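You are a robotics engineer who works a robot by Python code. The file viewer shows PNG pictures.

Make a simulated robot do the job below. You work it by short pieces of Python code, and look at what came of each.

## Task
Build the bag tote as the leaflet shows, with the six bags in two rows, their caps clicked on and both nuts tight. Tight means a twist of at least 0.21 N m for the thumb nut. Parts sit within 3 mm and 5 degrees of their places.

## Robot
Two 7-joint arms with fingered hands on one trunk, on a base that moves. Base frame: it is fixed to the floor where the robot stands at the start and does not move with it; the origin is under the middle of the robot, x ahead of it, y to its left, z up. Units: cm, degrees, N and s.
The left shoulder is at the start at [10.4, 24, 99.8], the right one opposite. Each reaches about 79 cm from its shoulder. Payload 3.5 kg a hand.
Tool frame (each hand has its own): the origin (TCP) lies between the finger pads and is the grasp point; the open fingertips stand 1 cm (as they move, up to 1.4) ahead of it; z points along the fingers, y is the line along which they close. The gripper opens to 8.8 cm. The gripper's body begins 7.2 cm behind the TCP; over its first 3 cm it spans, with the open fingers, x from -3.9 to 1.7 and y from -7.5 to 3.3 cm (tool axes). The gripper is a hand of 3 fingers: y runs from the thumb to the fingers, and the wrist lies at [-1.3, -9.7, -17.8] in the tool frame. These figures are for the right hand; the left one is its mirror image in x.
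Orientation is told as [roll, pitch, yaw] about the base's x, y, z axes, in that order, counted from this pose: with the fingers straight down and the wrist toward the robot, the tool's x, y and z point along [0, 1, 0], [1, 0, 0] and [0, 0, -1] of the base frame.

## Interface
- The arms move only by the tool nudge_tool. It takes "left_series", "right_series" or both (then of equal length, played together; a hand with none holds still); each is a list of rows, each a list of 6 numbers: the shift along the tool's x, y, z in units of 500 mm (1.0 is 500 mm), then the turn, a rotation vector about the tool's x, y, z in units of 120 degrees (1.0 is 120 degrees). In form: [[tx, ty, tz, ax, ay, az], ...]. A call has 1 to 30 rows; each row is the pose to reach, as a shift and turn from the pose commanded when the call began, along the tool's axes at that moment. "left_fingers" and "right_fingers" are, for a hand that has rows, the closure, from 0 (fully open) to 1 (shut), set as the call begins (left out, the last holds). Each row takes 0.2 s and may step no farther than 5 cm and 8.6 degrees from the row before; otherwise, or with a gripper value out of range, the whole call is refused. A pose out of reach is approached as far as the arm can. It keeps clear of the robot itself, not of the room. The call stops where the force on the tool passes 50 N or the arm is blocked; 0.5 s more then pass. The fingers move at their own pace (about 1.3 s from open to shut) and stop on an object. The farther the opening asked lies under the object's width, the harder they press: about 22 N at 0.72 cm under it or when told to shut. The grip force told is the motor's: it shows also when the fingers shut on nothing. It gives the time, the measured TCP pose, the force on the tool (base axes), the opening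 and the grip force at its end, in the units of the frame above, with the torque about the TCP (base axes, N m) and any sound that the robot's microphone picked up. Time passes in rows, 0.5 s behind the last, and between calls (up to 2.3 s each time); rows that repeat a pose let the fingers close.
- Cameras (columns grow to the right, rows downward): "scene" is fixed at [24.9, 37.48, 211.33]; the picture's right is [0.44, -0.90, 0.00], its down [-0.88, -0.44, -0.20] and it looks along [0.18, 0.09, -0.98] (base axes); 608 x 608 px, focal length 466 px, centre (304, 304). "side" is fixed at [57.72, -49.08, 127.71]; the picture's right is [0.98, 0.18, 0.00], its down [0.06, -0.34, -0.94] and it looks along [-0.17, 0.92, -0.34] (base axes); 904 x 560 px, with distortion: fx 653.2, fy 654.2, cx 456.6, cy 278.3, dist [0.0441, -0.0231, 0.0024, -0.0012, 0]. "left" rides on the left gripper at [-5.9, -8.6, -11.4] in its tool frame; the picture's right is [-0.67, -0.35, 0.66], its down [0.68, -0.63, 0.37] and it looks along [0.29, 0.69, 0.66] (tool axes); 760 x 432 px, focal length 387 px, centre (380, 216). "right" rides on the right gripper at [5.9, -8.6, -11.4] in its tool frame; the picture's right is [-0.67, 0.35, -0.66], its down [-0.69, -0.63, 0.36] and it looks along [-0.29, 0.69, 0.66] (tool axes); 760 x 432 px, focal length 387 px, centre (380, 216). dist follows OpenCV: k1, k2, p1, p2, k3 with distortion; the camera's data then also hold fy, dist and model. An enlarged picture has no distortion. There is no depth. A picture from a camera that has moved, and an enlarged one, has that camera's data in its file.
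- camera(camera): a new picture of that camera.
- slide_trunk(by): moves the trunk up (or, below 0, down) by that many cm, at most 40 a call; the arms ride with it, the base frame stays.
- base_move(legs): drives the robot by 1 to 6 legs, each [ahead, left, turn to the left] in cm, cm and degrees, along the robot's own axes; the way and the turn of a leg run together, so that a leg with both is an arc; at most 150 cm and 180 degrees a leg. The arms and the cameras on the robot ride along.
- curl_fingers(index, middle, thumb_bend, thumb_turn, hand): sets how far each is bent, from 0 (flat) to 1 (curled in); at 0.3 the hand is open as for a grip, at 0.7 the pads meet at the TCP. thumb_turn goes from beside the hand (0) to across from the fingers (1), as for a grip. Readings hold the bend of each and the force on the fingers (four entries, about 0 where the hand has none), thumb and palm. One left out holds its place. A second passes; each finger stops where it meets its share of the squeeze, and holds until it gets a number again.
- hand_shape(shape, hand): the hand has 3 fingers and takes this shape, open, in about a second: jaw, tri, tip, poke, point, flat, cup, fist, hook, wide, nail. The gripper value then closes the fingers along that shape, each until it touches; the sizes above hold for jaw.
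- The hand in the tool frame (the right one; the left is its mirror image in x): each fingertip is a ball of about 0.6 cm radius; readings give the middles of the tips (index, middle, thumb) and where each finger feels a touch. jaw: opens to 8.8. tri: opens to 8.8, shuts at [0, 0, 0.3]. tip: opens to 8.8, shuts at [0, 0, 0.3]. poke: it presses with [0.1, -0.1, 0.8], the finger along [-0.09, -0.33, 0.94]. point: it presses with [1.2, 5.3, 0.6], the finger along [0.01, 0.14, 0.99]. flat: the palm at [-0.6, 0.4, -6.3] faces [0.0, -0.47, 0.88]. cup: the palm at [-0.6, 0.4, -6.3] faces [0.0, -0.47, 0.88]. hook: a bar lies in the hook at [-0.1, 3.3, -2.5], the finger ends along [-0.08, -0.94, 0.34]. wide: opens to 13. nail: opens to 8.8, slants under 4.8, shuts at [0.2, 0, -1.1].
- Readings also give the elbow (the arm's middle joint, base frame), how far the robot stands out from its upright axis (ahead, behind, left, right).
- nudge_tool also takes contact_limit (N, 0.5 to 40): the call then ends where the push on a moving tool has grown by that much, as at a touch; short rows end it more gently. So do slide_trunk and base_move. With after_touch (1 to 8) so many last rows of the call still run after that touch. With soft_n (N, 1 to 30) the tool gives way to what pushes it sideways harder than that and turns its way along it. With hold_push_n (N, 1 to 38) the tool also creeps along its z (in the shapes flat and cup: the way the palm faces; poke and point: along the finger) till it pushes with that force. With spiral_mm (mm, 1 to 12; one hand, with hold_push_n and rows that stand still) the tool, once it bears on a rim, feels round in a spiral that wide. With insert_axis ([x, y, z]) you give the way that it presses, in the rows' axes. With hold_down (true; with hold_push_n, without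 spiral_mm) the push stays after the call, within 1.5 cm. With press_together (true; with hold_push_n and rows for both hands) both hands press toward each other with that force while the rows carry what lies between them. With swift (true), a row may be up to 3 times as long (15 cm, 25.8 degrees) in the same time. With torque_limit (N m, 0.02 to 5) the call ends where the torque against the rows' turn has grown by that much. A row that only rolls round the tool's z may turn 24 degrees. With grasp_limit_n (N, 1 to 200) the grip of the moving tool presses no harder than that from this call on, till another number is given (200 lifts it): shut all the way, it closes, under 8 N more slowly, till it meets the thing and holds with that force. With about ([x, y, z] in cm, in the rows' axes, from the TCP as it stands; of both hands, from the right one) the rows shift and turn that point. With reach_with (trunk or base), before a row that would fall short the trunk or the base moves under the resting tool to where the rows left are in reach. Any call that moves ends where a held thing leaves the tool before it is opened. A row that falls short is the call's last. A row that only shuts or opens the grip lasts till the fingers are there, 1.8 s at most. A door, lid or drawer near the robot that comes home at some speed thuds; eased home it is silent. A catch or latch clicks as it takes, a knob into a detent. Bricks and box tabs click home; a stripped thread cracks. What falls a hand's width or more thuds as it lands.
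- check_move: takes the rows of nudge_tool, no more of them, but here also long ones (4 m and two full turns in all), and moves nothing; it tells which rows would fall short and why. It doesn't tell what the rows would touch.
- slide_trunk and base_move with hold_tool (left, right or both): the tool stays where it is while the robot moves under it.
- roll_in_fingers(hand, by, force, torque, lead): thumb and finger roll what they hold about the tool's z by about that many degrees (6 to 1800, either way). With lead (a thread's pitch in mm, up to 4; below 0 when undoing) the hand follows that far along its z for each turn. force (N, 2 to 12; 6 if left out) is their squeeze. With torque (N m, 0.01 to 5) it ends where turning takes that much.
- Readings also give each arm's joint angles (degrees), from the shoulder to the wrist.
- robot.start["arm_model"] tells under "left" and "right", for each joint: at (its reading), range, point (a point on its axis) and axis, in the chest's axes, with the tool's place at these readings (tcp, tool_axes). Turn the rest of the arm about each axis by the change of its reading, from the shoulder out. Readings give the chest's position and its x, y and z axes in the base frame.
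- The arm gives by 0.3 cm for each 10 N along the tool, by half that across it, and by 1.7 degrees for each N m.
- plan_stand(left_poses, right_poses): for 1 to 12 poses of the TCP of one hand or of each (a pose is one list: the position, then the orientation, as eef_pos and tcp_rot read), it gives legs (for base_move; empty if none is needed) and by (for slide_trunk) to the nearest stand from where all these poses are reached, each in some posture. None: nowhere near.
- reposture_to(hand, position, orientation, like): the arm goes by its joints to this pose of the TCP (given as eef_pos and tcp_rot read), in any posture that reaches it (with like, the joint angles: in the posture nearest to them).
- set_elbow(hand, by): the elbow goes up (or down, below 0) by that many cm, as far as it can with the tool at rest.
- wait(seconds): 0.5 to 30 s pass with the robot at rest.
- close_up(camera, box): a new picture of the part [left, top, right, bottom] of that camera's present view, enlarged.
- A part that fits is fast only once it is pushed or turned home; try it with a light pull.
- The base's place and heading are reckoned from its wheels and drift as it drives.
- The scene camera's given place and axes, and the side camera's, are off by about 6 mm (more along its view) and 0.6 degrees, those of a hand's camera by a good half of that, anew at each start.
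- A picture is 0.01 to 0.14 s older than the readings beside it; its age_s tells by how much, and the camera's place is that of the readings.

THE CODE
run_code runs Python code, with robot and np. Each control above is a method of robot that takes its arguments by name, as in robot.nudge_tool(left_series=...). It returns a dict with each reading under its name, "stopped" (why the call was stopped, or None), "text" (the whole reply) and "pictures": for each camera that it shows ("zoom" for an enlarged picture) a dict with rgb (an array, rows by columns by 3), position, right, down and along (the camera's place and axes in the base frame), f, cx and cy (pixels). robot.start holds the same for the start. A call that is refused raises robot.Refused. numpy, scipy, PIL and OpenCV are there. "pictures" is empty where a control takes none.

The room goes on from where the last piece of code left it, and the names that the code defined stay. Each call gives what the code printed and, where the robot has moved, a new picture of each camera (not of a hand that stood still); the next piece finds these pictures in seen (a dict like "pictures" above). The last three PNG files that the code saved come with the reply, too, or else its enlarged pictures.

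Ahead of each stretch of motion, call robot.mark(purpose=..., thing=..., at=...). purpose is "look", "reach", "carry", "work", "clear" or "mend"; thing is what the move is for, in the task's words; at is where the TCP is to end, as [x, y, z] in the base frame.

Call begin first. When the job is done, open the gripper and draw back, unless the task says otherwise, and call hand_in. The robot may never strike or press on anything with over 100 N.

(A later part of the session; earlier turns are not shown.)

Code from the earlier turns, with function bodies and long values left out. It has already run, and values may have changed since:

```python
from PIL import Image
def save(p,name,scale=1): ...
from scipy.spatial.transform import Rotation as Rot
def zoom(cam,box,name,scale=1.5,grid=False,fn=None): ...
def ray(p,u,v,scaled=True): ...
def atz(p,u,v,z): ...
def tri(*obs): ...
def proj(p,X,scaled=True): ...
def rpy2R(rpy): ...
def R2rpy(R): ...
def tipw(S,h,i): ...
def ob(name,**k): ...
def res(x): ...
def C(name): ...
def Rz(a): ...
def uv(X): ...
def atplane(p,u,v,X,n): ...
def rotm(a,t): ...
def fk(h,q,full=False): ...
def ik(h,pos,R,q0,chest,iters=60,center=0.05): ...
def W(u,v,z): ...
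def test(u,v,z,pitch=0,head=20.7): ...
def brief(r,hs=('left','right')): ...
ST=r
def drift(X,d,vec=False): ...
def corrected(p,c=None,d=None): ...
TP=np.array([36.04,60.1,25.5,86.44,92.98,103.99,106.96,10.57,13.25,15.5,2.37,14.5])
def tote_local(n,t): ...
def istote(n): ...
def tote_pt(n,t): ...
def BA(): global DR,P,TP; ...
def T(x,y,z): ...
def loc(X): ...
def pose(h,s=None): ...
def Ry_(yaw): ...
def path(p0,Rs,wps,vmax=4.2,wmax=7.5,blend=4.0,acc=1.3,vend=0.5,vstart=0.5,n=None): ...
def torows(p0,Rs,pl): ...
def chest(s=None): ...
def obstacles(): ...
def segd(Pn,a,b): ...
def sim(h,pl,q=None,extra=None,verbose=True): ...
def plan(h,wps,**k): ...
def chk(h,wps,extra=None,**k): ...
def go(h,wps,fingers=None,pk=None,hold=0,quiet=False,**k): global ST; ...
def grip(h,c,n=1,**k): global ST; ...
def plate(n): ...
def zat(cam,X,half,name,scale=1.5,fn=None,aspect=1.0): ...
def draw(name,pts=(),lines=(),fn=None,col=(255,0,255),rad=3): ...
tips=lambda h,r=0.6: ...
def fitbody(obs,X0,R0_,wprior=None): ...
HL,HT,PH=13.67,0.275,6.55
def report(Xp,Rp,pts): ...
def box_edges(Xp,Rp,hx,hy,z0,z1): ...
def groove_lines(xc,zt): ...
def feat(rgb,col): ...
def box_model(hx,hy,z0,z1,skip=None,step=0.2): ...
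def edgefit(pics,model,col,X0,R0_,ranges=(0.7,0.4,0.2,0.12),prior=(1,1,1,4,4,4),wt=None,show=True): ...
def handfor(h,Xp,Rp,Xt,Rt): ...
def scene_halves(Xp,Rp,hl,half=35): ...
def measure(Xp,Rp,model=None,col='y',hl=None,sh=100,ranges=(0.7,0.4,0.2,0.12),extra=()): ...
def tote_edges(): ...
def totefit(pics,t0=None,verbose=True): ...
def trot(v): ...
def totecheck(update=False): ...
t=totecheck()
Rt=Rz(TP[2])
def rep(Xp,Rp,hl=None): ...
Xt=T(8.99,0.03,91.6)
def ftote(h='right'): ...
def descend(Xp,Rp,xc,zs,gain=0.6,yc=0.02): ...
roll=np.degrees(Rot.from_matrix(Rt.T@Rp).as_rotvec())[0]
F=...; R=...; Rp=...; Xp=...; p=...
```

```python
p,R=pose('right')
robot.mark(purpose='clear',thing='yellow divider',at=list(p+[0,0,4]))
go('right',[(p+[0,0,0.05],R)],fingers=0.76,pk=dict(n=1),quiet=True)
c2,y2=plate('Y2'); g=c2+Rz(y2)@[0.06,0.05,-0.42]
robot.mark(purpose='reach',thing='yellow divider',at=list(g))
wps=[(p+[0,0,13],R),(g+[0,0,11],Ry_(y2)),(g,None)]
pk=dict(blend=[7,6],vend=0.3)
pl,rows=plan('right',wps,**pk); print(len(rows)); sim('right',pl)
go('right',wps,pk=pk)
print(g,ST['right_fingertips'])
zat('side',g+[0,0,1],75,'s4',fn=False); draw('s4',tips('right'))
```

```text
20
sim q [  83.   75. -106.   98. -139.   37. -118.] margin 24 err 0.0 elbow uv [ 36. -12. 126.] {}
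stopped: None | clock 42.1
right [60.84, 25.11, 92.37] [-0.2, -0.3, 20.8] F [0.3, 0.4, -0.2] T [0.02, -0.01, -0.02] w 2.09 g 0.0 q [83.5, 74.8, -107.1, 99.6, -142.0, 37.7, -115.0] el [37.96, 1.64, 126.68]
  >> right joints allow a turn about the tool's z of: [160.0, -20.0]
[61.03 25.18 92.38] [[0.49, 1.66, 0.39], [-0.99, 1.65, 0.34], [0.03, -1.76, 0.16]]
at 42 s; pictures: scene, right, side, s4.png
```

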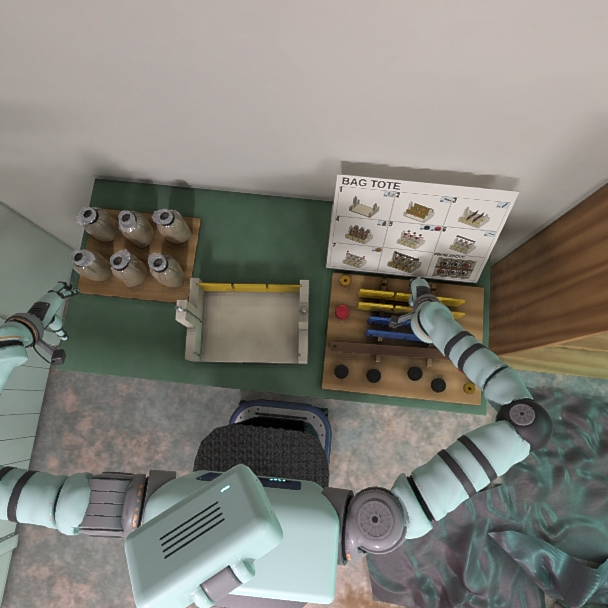

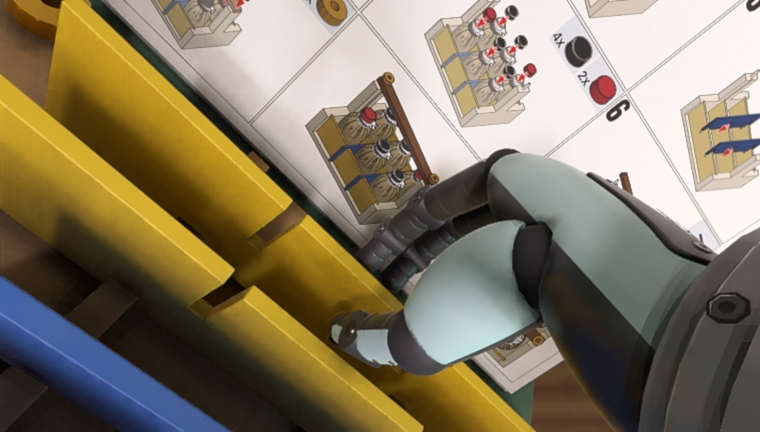

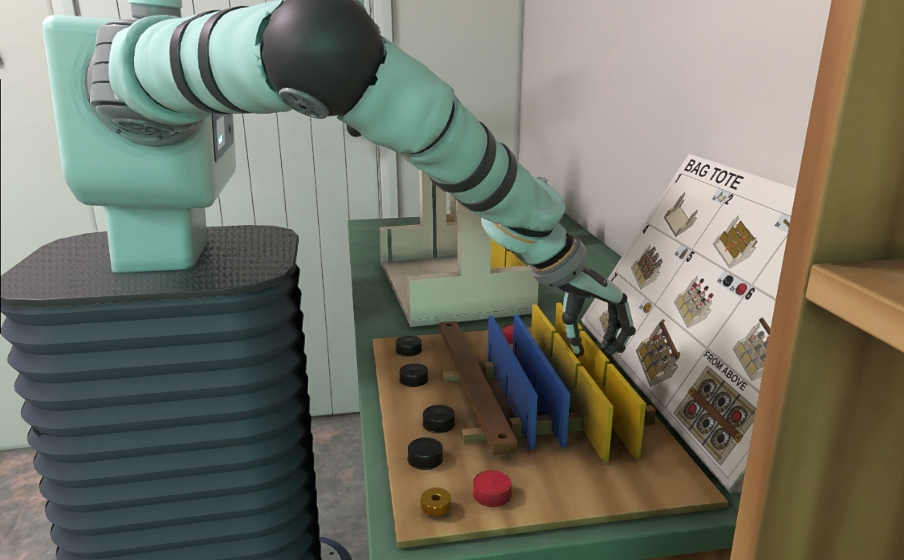

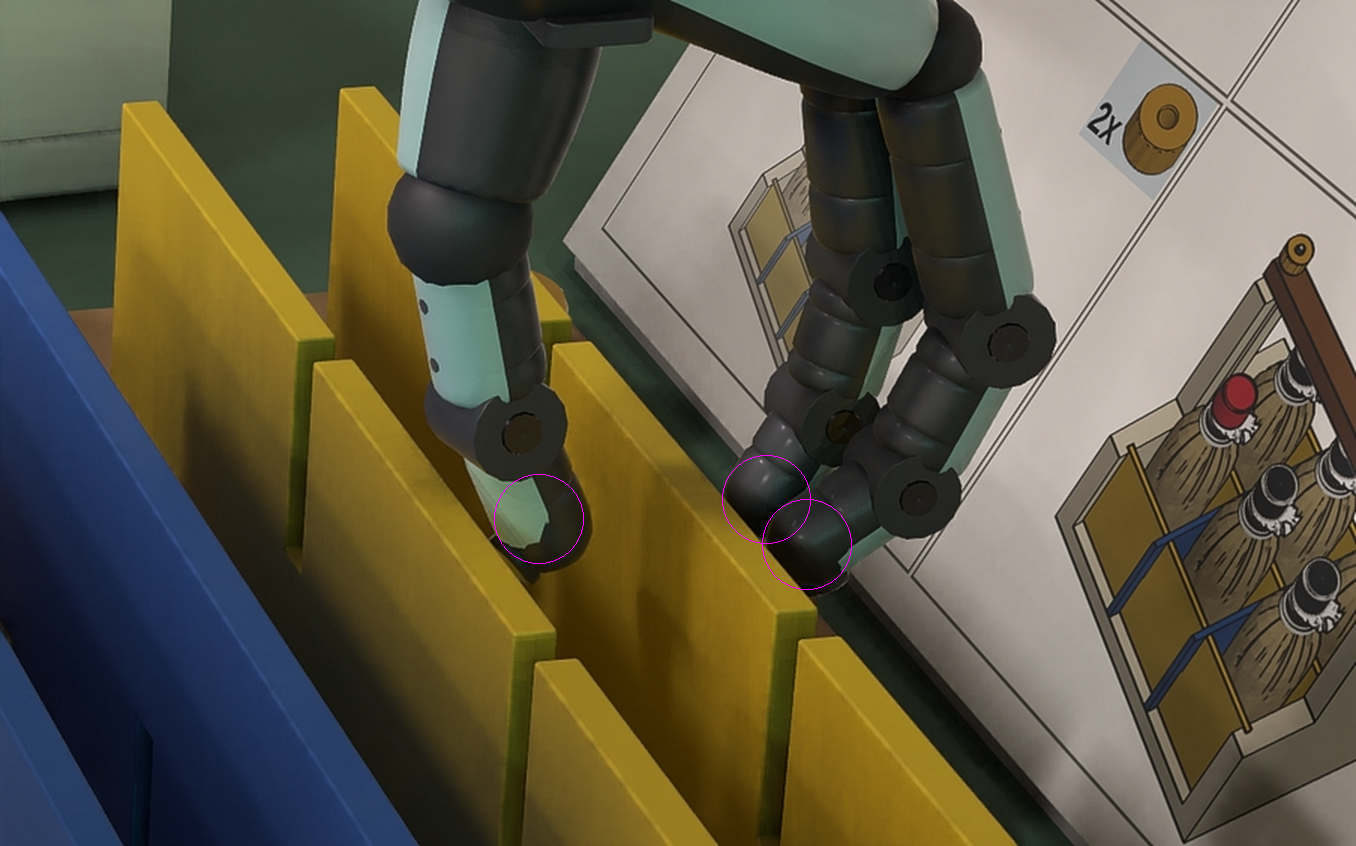

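```python
p,R=pose('right')
go('right',[(p+0.7*(g-p)*[1,1,0],R)],fingers=1.0,pk=dict(n=1),hold=2); print(ST['right_fingertips'],ST['right_finger forces'])
assert ST['right_gripper_force']>15
p0,Rg=pose('right'); off=p0[2]-86.25
totecheck(True); Rt=Rz(TP[2])
hov=T(0,0,108.6+off); Rh=trot([0.6,-1.7,-0.6])@Ry_(TP[2])
robot.mark(purpose='carry',thing='yellow divider',at=list(T(0,0,TP[3]+off)))
wps=[(p0+[0,0,3.5],Rg),(np.r_[p0[:2],110.3+off],None),(T(0,-3,110.3+off),Rh),(hov,None)]
pk=dict(blend=[1,9,2],vmax=3.8,vstart=0.3,acc=0.9)
pl,rows=plan('right',wps,**pk); print(len(rows)); sim('right',pl)
print([ (round(loc(p)[1]+HL,1),round(p[2]-off,1)) for p,R in pl[5:16]])
go('right',wps,pk=pk)
print(ST['right_fingertips'],ST['right_finger forces'])
Xp,Rp=measure(T(0,0,108.6),Rt,ranges=(1.0,0.5,0.25,0.12)); rep(Xp,Rp)
for n in('cA','cB','sA'): draw(n,[],groove_lines(0,TP[5])+box_edges(Xp,Rp,HT,HL,0,PH))
```

```text
stopped: None | clock 43.2
right [61.09, 25.17, 92.41] [-0.2, -0.3, 20.8] F [0.5, 1.3, 1.0] T [-0.01, 0.02, 0.02] w 0.0 g 18.8 q [83.8, 74.7, -107.2, 99.1, -141.1, 37.4, -115.6] el [37.71, 1.87, 126.9]
  >> right joints allow a turn about the tool's z of: [160.0, -10.0]
[[0.5, 0.51, 0.34], [-0.98, 0.38, 0.34], [-0.03, -1.11, 0.29]] [1.0, 1.6, 0.0, 0.1, 2.5, 0.1]
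tote [35.99 60.35 26.07] 89 med 0.021 shift in tote axes [-0.01 -0.01] -0.0
23
sim q [ 128.   29.  -96.  102. -122.   81. -103.] margin 24 err 0.0 elbow uv [ 42.  14. 142.] {}
[(np.float64(-29.0), np.float64(101.5)), (np.float64(-28.5), np.float64(104.8)), (np.float64(-27.4), np.float64(107.3)), (np.float64(-25.5), np.float64(109.0)), (np.float64(-22.9), np.float64(110.0)), (np.float64(-19.5), np.float64(110.3)), (np.float64(-15.9), np.float64(110.3)), (np.float64(-12.2), np.float64(110.3)), (np.float64(-8.6), np.float64(110.3)), (np.float64(-5.0), np.float64(110.3)), (np.float64(-1.4), np.float64(110.3))]
stopped: None | clock 48.4
right [35.96, 60.3, 114.83] [0.8, -1.4, 25.6] F [0.0, -0.2, -1.8] T [0.02, -0.02, -0.02] w 0.0 g 21.9 q [127.3, 30.2, -94.8, 103.2, -122.1, 82.5, -103.5] el [34.47, 28.03, 141.61]
  >> right joints allow a turn about the tool's z of: [60.0, -60.0]
[[0.49, 0.45, 0.44], [-1.01, 0.51, 0.35], [0.06, -0.76, 0.2]] [14.0, 6.7, 0.1, 0.0, 20.7, 0.1]
fit [('cA', 78, 0.007), ('cB', 90, 0.007), ('sA', 145, 0.009)] sd [0.01 0.01 0.01 0.04 0.05 0.02]
rot [0.52 4.96 0.33] L [ -0.69  13.72 109.  ] R [ -0.55 -13.62 108.74] top [ -0.05  -0.01 115.39] hand [ -0.05  -0.03 114.83]
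at 48 s; pictures: scene, right, side, cA.png, cB.png, sA.png
```

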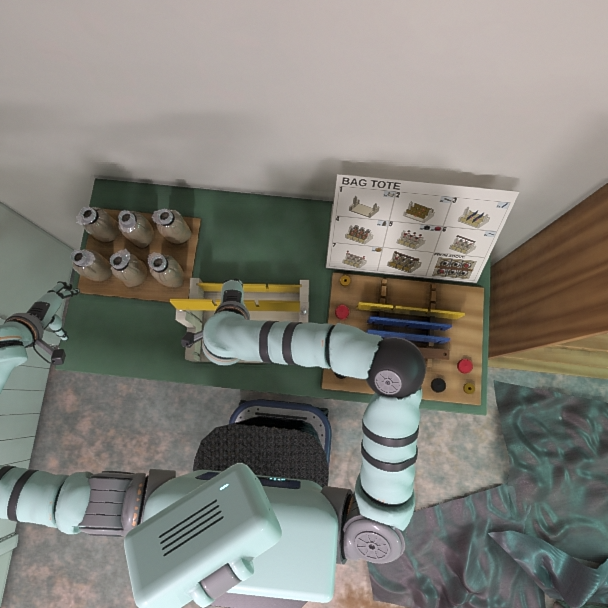

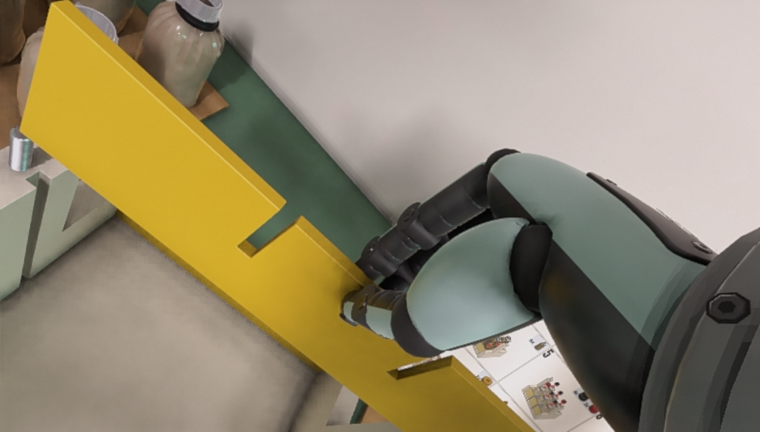

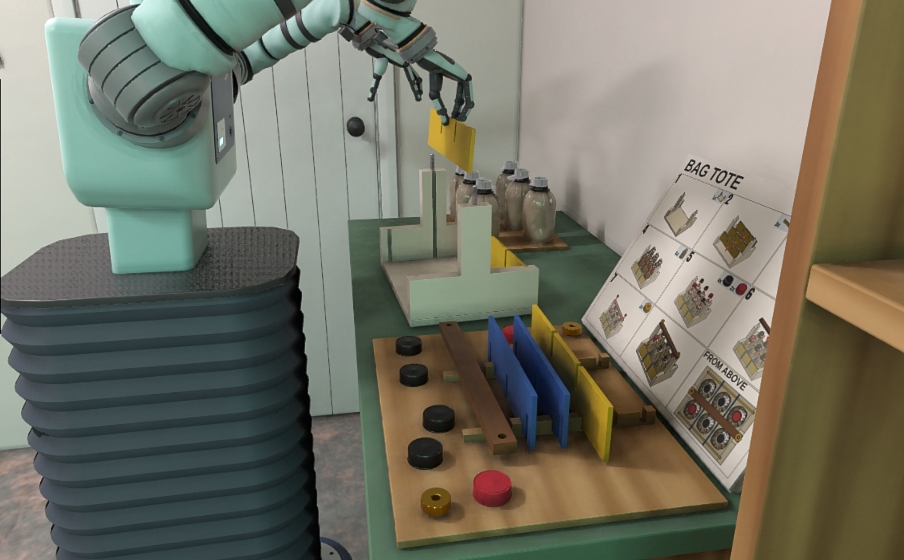

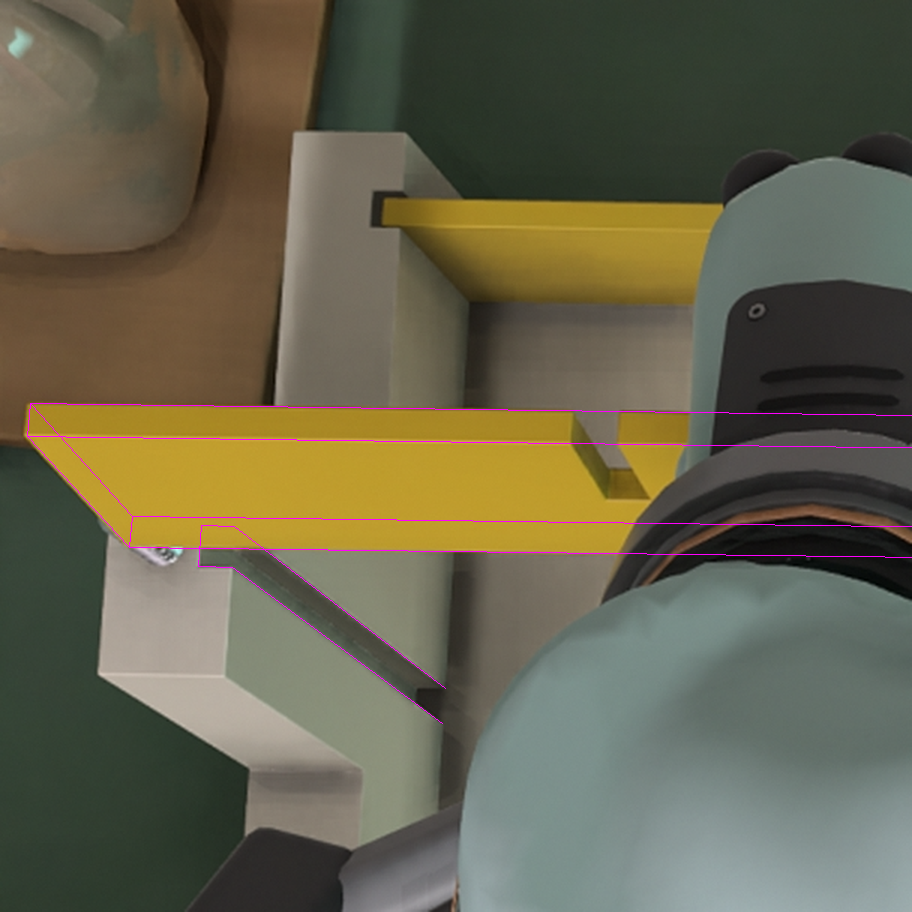

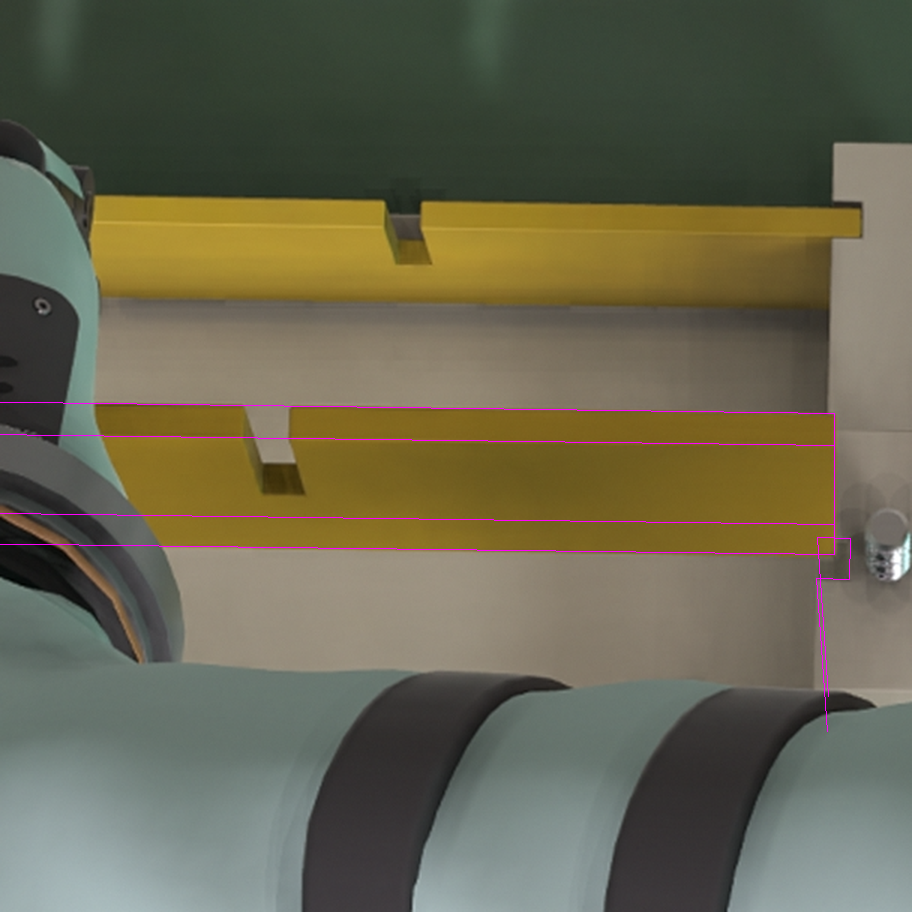

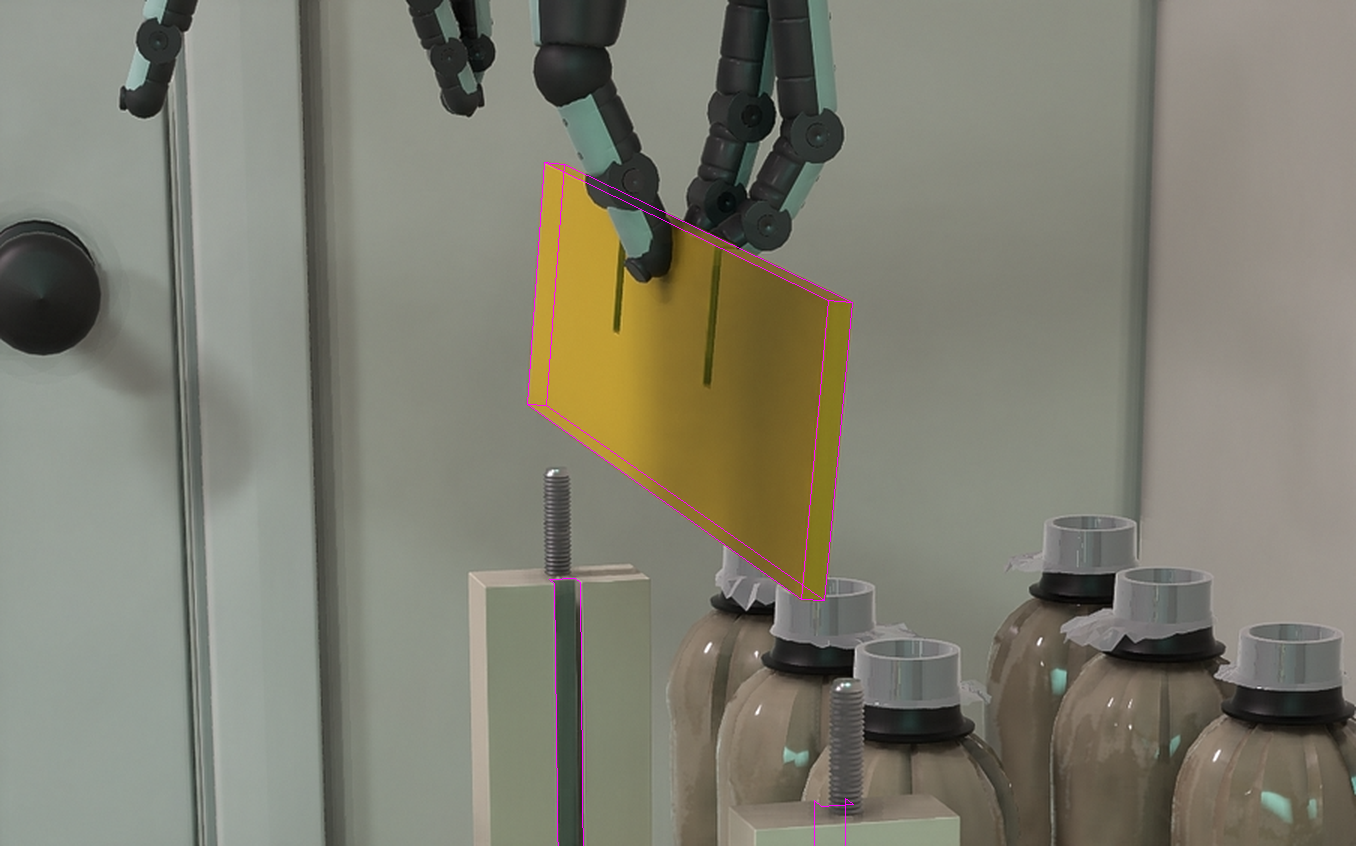

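```python
a=handfor('right',Xp,Rp,T(0,0.01,107.2),Rt); b=handfor('right',Xp,Rp,T(0,0.01,TP[5]+0.7),Rt)
go('right',[a,b],pk=dict(vmax=1.2,wmax=2.5,vend=0.2,acc=0.5,blend=0.6))
Xp,Rp=measure(T(0,0,TP[5]+0.7),Rt,ranges=(0.6,0.3,0.12)); rep(Xp,Rp)
Image.new('RGB',(8,8)).save('x.png')
```

```text
stopped: None | clock 50.5
right [36.21, 60.41, 110.87] [0.3, -6.3, 25.2] F [0.2, 0.0, -0.9] T [0.0, 0.02, 0.01] w 0.0 g 21.6 q [125.7, 26.9, -99.2, 107.1, -132.2, 81.9, -92.8] el [34.92, 29.47, 140.08]
  >> right joints allow a turn about the tool's z of: [60.0, -60.0]
fit [('cA', 80, 0.007), ('cB', 88, 0.012), ('sA', 129, 0.007)] sd [0.01 0.01 0.01 0.04 0.05 0.02]
rot [-0.7   0.11 -0.22] L [  0.1   13.61 104.64] R [ -0.01 -13.72 104.97] top [  0.06   0.03 111.36] hand [  0.22  -0.05 110.87]
at 51 s; pictures: scene, right, side, x.png
```

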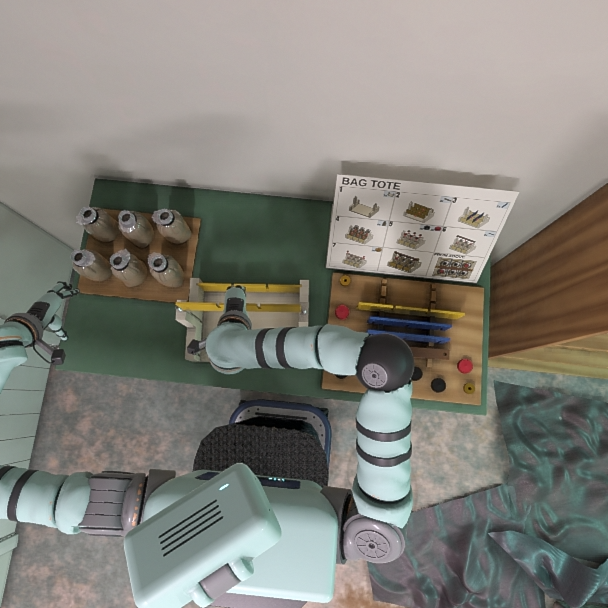

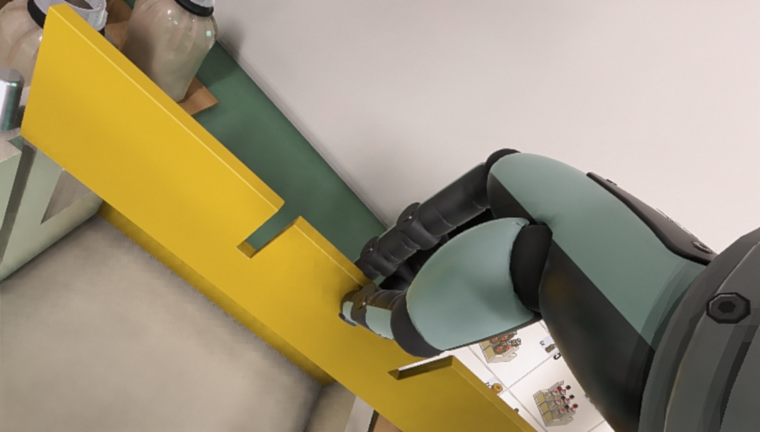

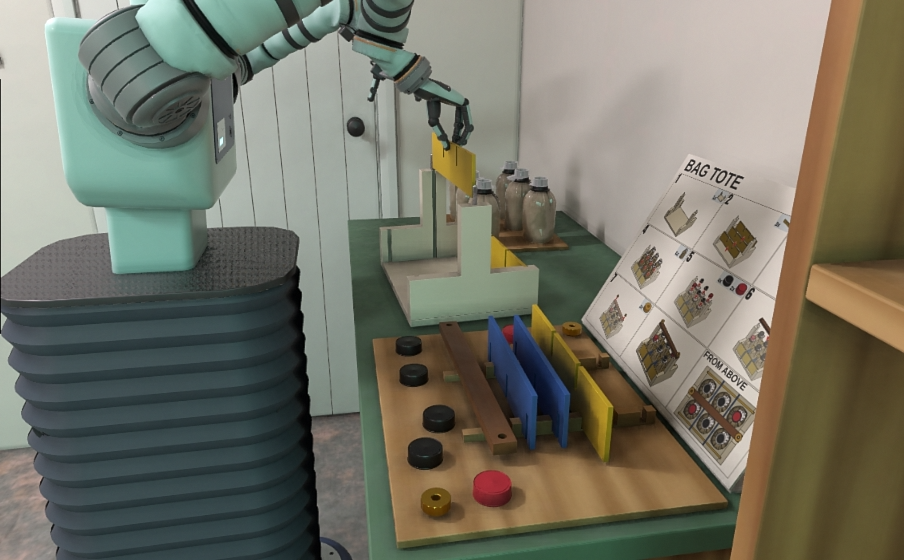

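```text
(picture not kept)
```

```python
def descend(Xp,Rp,xc,zs,gain=0.5,yc=0.01,first_gain=1.0,vmax=0.6):
    Rt=Rz(TP[2])
    for i,z in enumerate(zs):
        gn=first_gain if i==0 else gain
        p,R=pose('right'); gl=Rp.T@(p-Xp); F=ftote()
        rv=Rot.from_matrix(Rt@Rp.T).as_rotvec()*gn; Rn=Rot.from_rotvec(rv).as_matrix()
        gl_ref=np.array([0,0,gl[2]]); G=loc(Xp+Rp@gl_ref); B=loc(Xp+Rp@gl_ref-Rn@Rp@gl_ref); B0=loc(Xp)
        if i==0 and first_gain==1: dx,dy=xc-B[0],yc-B[1]
        else: dx=xc-(G[0]+B[0])/2; dy=yc-(G[1]+B[1])/2+(0.035*F[1] if abs(F[1])>1.3 else 0)
        dz=z-B[2]; pk=dict(vmax=vmax,vend=0.25,vstart=0.15,acc=0.2,blend=0)
        go('right',[(p+Rt@[dx,dy,-0.12],Rn@R),(p+Rt@[dx,dy,dz],None)],pk=pk,contact_limit=5,quiet=True)
        Xp,Rp=measure(T(xc,yc,B[2]+pose('right')[0][2]-p[2]),Rt,ranges=(0.5,0.25,0.12)); rep(Xp,Rp); F=ftote(); print('   d',np.round([dx,dy,dz],2),'F',F,ST['stopped'],ST['clock'])
        roll=np.degrees(Rot.from_matrix(Rt.T@Rp).as_rotvec())[0]
        if ST['stopped'] or abs(roll)>1.6 or abs(F[1])>3.5: break
    return Xp,Rp
Xp,Rp=descend(Xp,Rp,0.0,[103.0,100.0,96.0,91.5,86.42])
for n in('cA','sA'): draw(n,[],groove_lines(0,TP[5])+box_edges(Xp,Rp,HT,HL,0,PH))
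```

```text
fit [('cA', 77, 0.008), ('cB', 83, 0.01), ('sA', 114, 0.005)] sd [0.01 0.01 0.01 0.05 0.05 0.02]
rot [-0.16 -0.31 -0.2 ] L [  0.05  13.6  103.03] R [ -0.05 -13.74 103.1 ] top [ -0.03  -0.05 109.61] hand [  0.05  -0.17 108.99]
   d [-0.06 -0.01 -1.81] F [-0.49 -0.32 -1.6 ] None 51.9
fit [('cA', 64, 0.007), ('cB', 74, 0.006), ('sA', 93, 0.005)] sd [0.01 0.01 0.01 0.06 0.07 0.03]
rot [-0.03  0.34 -0.03] L [ 0.05 13.64 99.85] R [  0.03 -13.7   99.87] top [  0.08  -0.02 106.41] hand [  0.18  -0.19 105.87]
   d [ 0.02  0.07 -3.06] F [-0.67 -0.45  0.  ] None 53.8
fit [('cA', 72, 0.008), ('cB', 52, 0.003), ('sA', 90, 0.005)] sd [0.01 0.01 0.01 0.07 0.06 0.03]
rot [-1.09  0.19 -0.08] L [-0.04 13.02 95.81] R [ -0.08 -14.32  96.33] top [ -0.04  -0.52 102.62] hand [  0.07   0.04 102.17]
   d [-0.07  0.04 -3.86] F [ 0.36  0.27 -1.3 ] None 56.1
fit [('cA', 74, 0.007), ('cB', 54, 0.004), ('sA', 88, 0.004)] sd [0.01 0.01 0.01 0.07 0.06 0.03]
rot [-1.13  0.29 -0.24] L [ 0.05 13.04 95.7 ] R [ -0.07 -14.3   96.24] top [  0.02  -0.5  102.52] hand [  0.15   0.1  102.  ]
   d [ 0.05  0.57 -4.57] F [ 0.05 -0.8  -1.  ] stopped in row 3 (right hand): the force on the tool changed by as much as was asked; the commanded pose now lies on the row's line, as far along as the tool got 57.3
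at 57 s; pictures: scene, right, side, cA.png, sA.png
```

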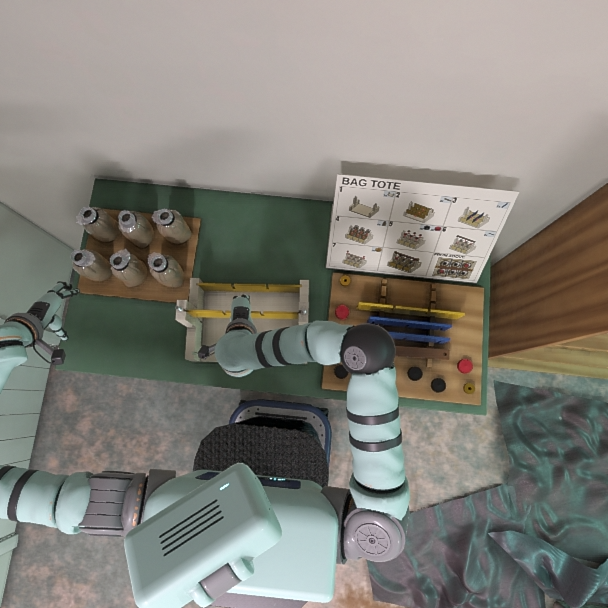

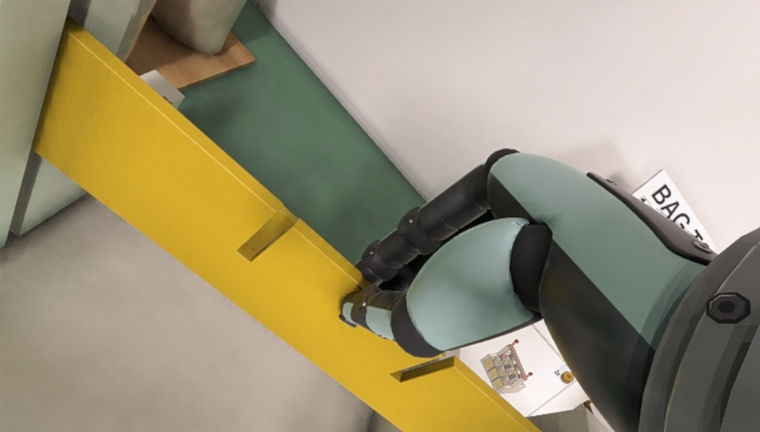

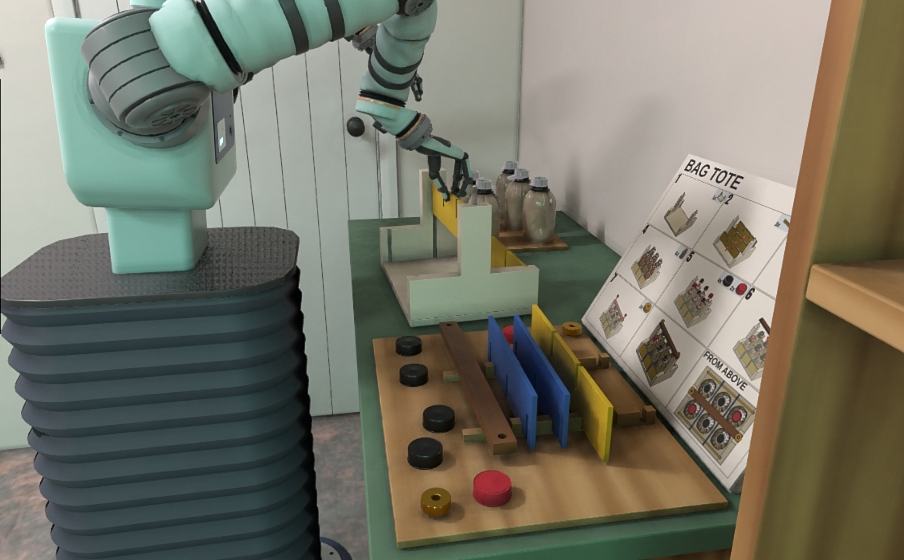

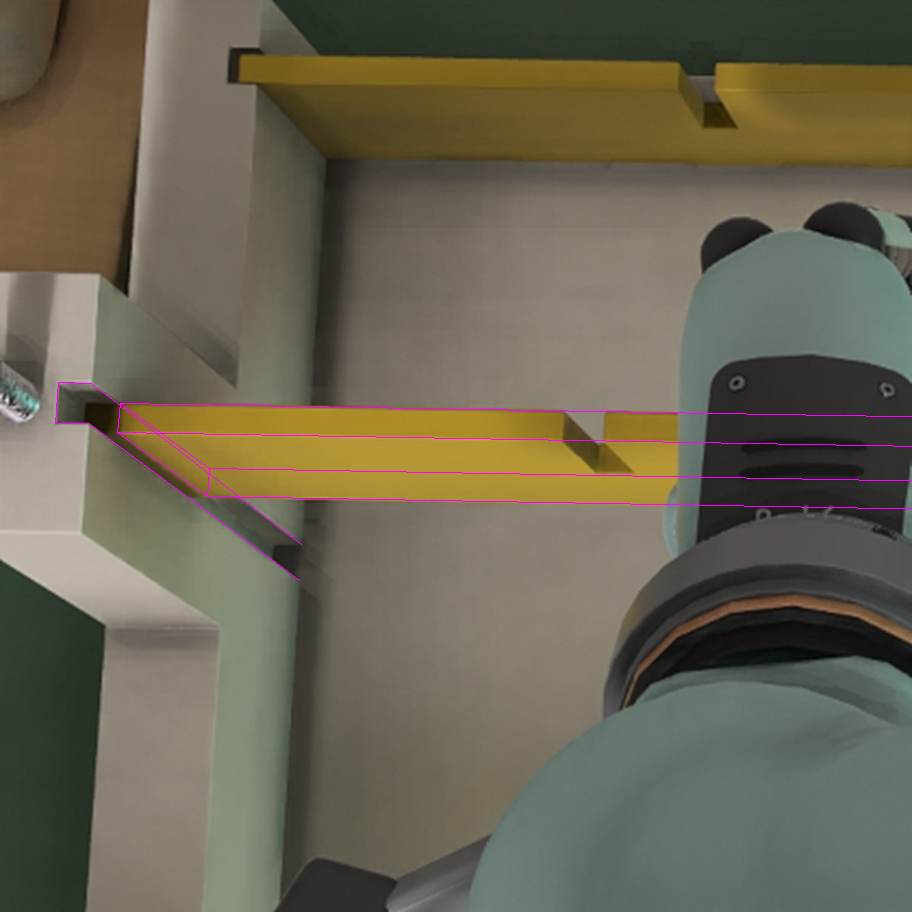

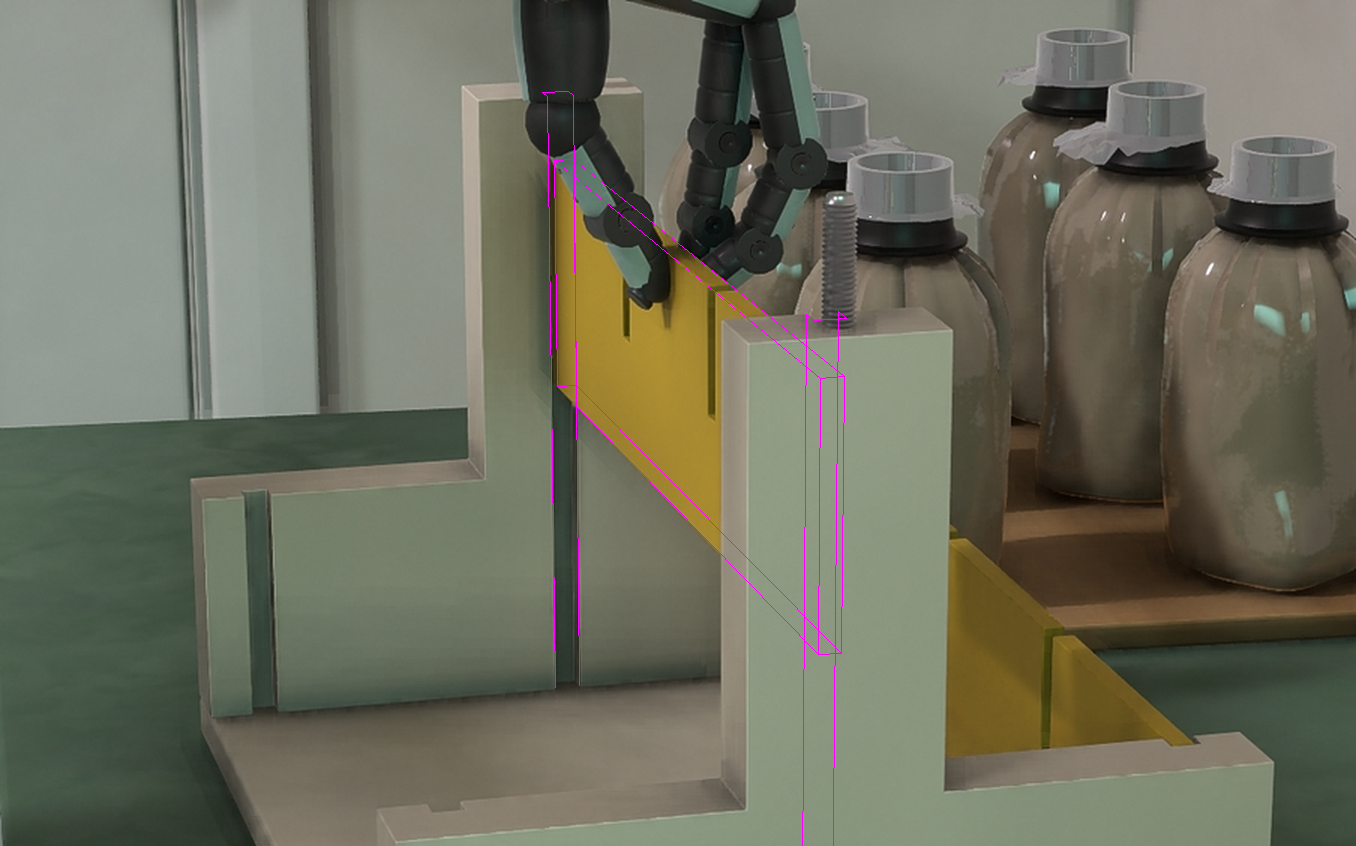

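```python
def plate_model(hl,slots,up,ends=True,sw=0.38):
    zt=PH if up else 0; sg=1 if up else -1
    M=box_model(HT,hl,0,PH,skip=lambda L:(abs(L[2]-zt)<.01 and min(abs(L[1]-s) for s in slots)<0.6) or (not ends and abs(L[1])>hl-0.9))
    E=[]
    for y0 in slots:
        for s in(1,-1):
            y=y0-s*sw; n=np.array([0,s,0.])
            for x in np.linspace(-.17,.17,4): E.append((np.array([x,y,zt]),np.array([1.,0,0]),np.array([0,0,sg*1.]),n))
            for sx in(1,-1):
                for z in np.arange(0.15,3.0,0.15): E.append((np.array([sx*HT,y,zt-sg*z]),np.array([0,0,1.]),np.array([sx*1.,0,0]),n))
    return [np.concatenate([m,np.array(e)]) for m,e in zip(M,zip(*E))]
YM=plate_model(HL,(4.5,-4.5),True); YM2=plate_model(HL,(4.5,-4.5),True,ends=False)
t=totecheck(True); Rt=Rz(TP[2])
Xp,Rp=edgefit(['cA','cB','sA'],YM2,'y',T(0,0,95.9),Rt,ranges=(0.4,0.2,0.12)); rep(Xp,Rp)
sl=[(Xp+Rp@[-HT,y,PH],Xp+Rp@[-HT,y,PH-3.3]) for y in(4.88,4.12,-4.12,-4.88)]
for n in('cA','cB'): draw(n,[],box_edges(Xp,Rp,HT,HL,0,PH)+sl)
```

```text
tote [35.99 60.37 26.07] 87 med 0.02 shift in tote axes [0.01 0.01] -0.001
fit [('cA', 56, 0.007), ('cB', 69, 0.006), ('sA', 63, 0.003)] sd [0.01 0.03 0.01 0.07 0.07 0.03]
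rot [-1.08  0.3  -0.21] L [ 0.03 13.68 95.7 ] R [ -0.07 -13.66  96.22] top [  0.01   0.13 102.51] hand [  0.14   0.09 102.  ]
at 57 s; pictures: cA.png, cB.png
```

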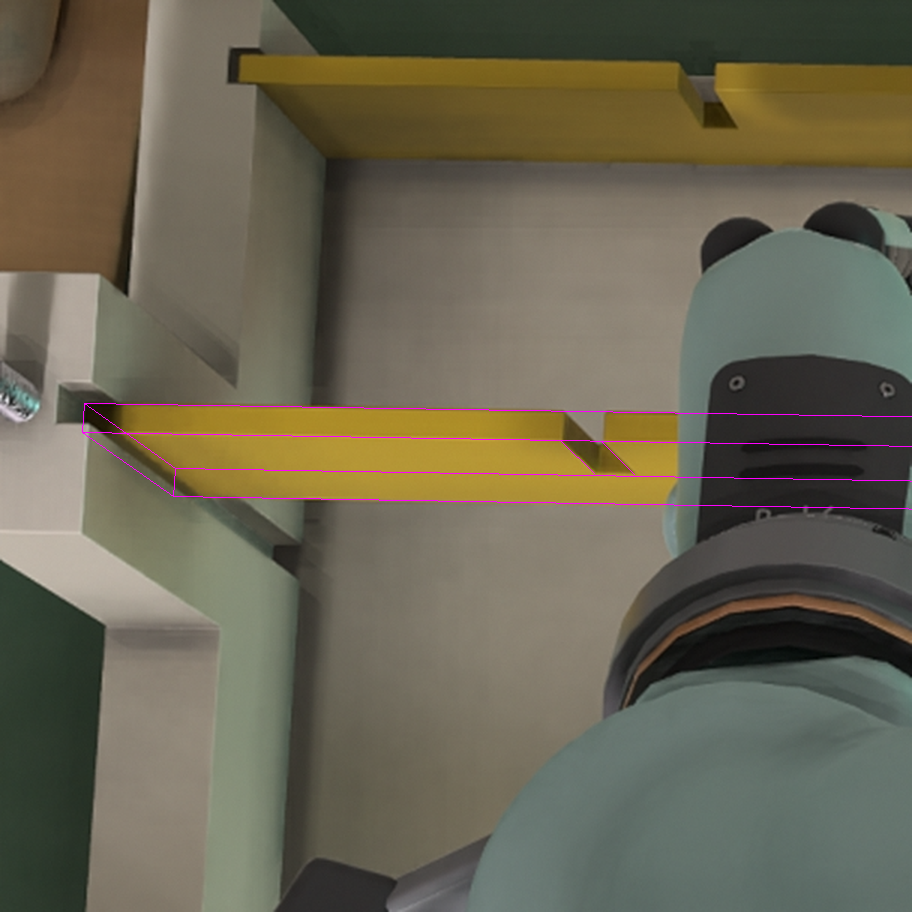

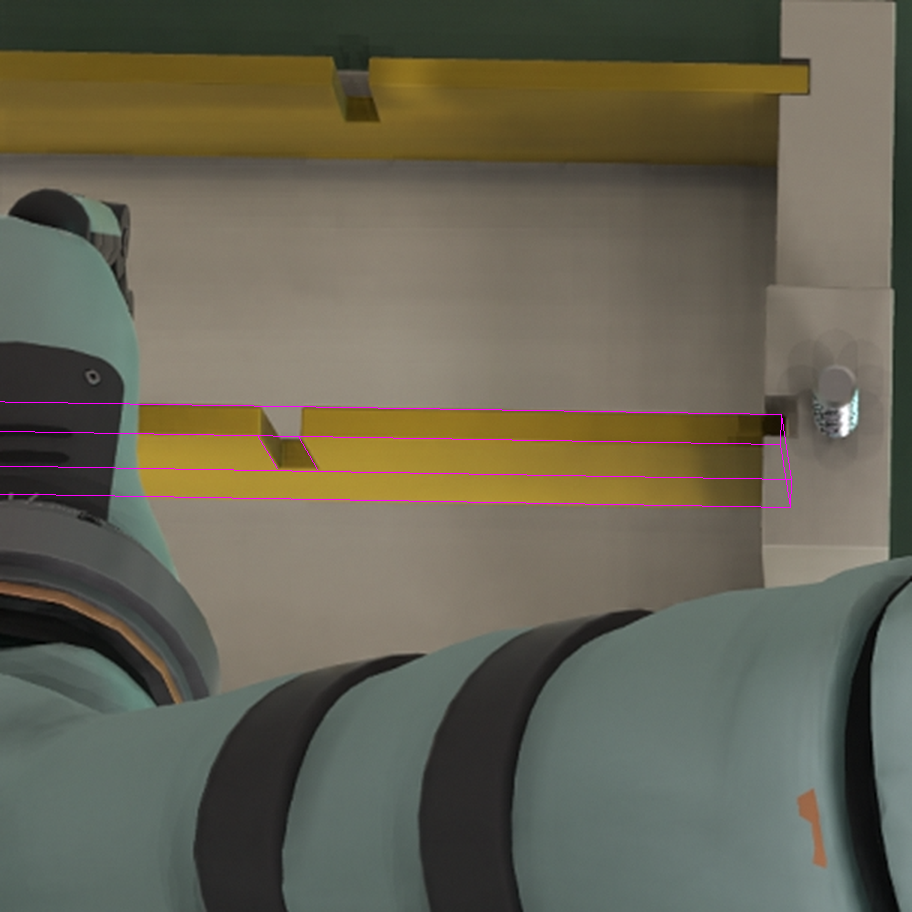

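```python
def descend(Xp,Rp,xc,zs,gain=0.6,yc=0.01,first=True,vmax=0.6):
    Rt=Rz(TP[2])
    for i,z in enumerate(zs):
        gn=1.0 if (i==0 and first) else gain
        p,R=pose('right'); gl=Rp.T@(p-Xp); F=ftote()
        rv=Rot.from_matrix(Rt@Rp.T).as_rotvec()*gn; Rn=Rot.from_rotvec(rv).as_matrix()
        gl_ref=np.array([0,0,gl[2]]); G=loc(Xp+Rp@gl_ref); B=loc(Xp+Rp@gl_ref-Rn@Rp@gl_ref)
        if i==0 and first: dx,dy=xc-B[0],yc-B[1]
        else: dx=np.clip(xc-(G[0]+B[0])/2,-.12,.12); dy=np.clip(yc-(G[1]+B[1])/2+(0.035*F[1] if abs(F[1])>1.3 else 0),-.18,.18)
        dz=z-B[2]; pk=dict(vmax=vmax,vend=0.25,vstart=0.15,acc=0.2,blend=0)
        go('right',[(p+Rt@[dx,dy,-0.12],Rn@R),(p+Rt@[dx,dy,dz],None)],pk=pk,contact_limit=5,quiet=True)
        Xp,Rp=measure(T(xc,yc,B[2]+pose('right')[0][2]-p[2]),Rt,model=YM2,ranges=(0.4,0.2,0.12)); rep(Xp,Rp); F=ftote(); print('   d',np.round([dx,dy,dz],2),'F',F,ST['stopped'],ST['clock'])
        roll=np.degrees(Rot.from_matrix(Rt.T@Rp).as_rotvec())[0]
        if ST['stopped'] or abs(roll)>1.6 or abs(F[1])>3.5: break
    return Xp,Rp
Xp,Rp=descend(Xp,Rp,0.0,[91.5,86.42],first=False)
for n in('cA','sA'): draw(n,[],box_edges(Xp,Rp,HT,HL,0,PH))
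```

```text
fit [('cA', 57, 0.008), ('cB', 64, 0.005), ('sA', 57, 0.005)] sd [0.01 0.01 0.01 0.1  0.08 0.04]
rot [-0.1   0.13 -0.02] L [ 0.05 13.76 91.44] R [  0.04 -13.58  91.49] top [ 0.06  0.1  98.01] hand [ 0.18  0.04 97.52]
   d [-0.   -0.09 -4.46] F [-0.09 -0.4  -0.5 ] None 59.8
fit [('cA', 50, 0.009), ('cB', 48, 0.006), ('sA', 16, 0.011)] sd [0.03 0.06 0.02 0.51 0.27 0.09]
rot [ 0.25 -3.72 -0.03] L [ 0.36 13.76 86.55] R [  0.35 -13.58  86.43] top [-0.07  0.06 93.03] hand [ 0.1   0.09 92.61]
   d [-0.06 -0.09 -5.04] F [ 2.95 -0.11  0.3 ] None 62.4
at 62 s; pictures: scene, right, side, cA.png, sA.png
```

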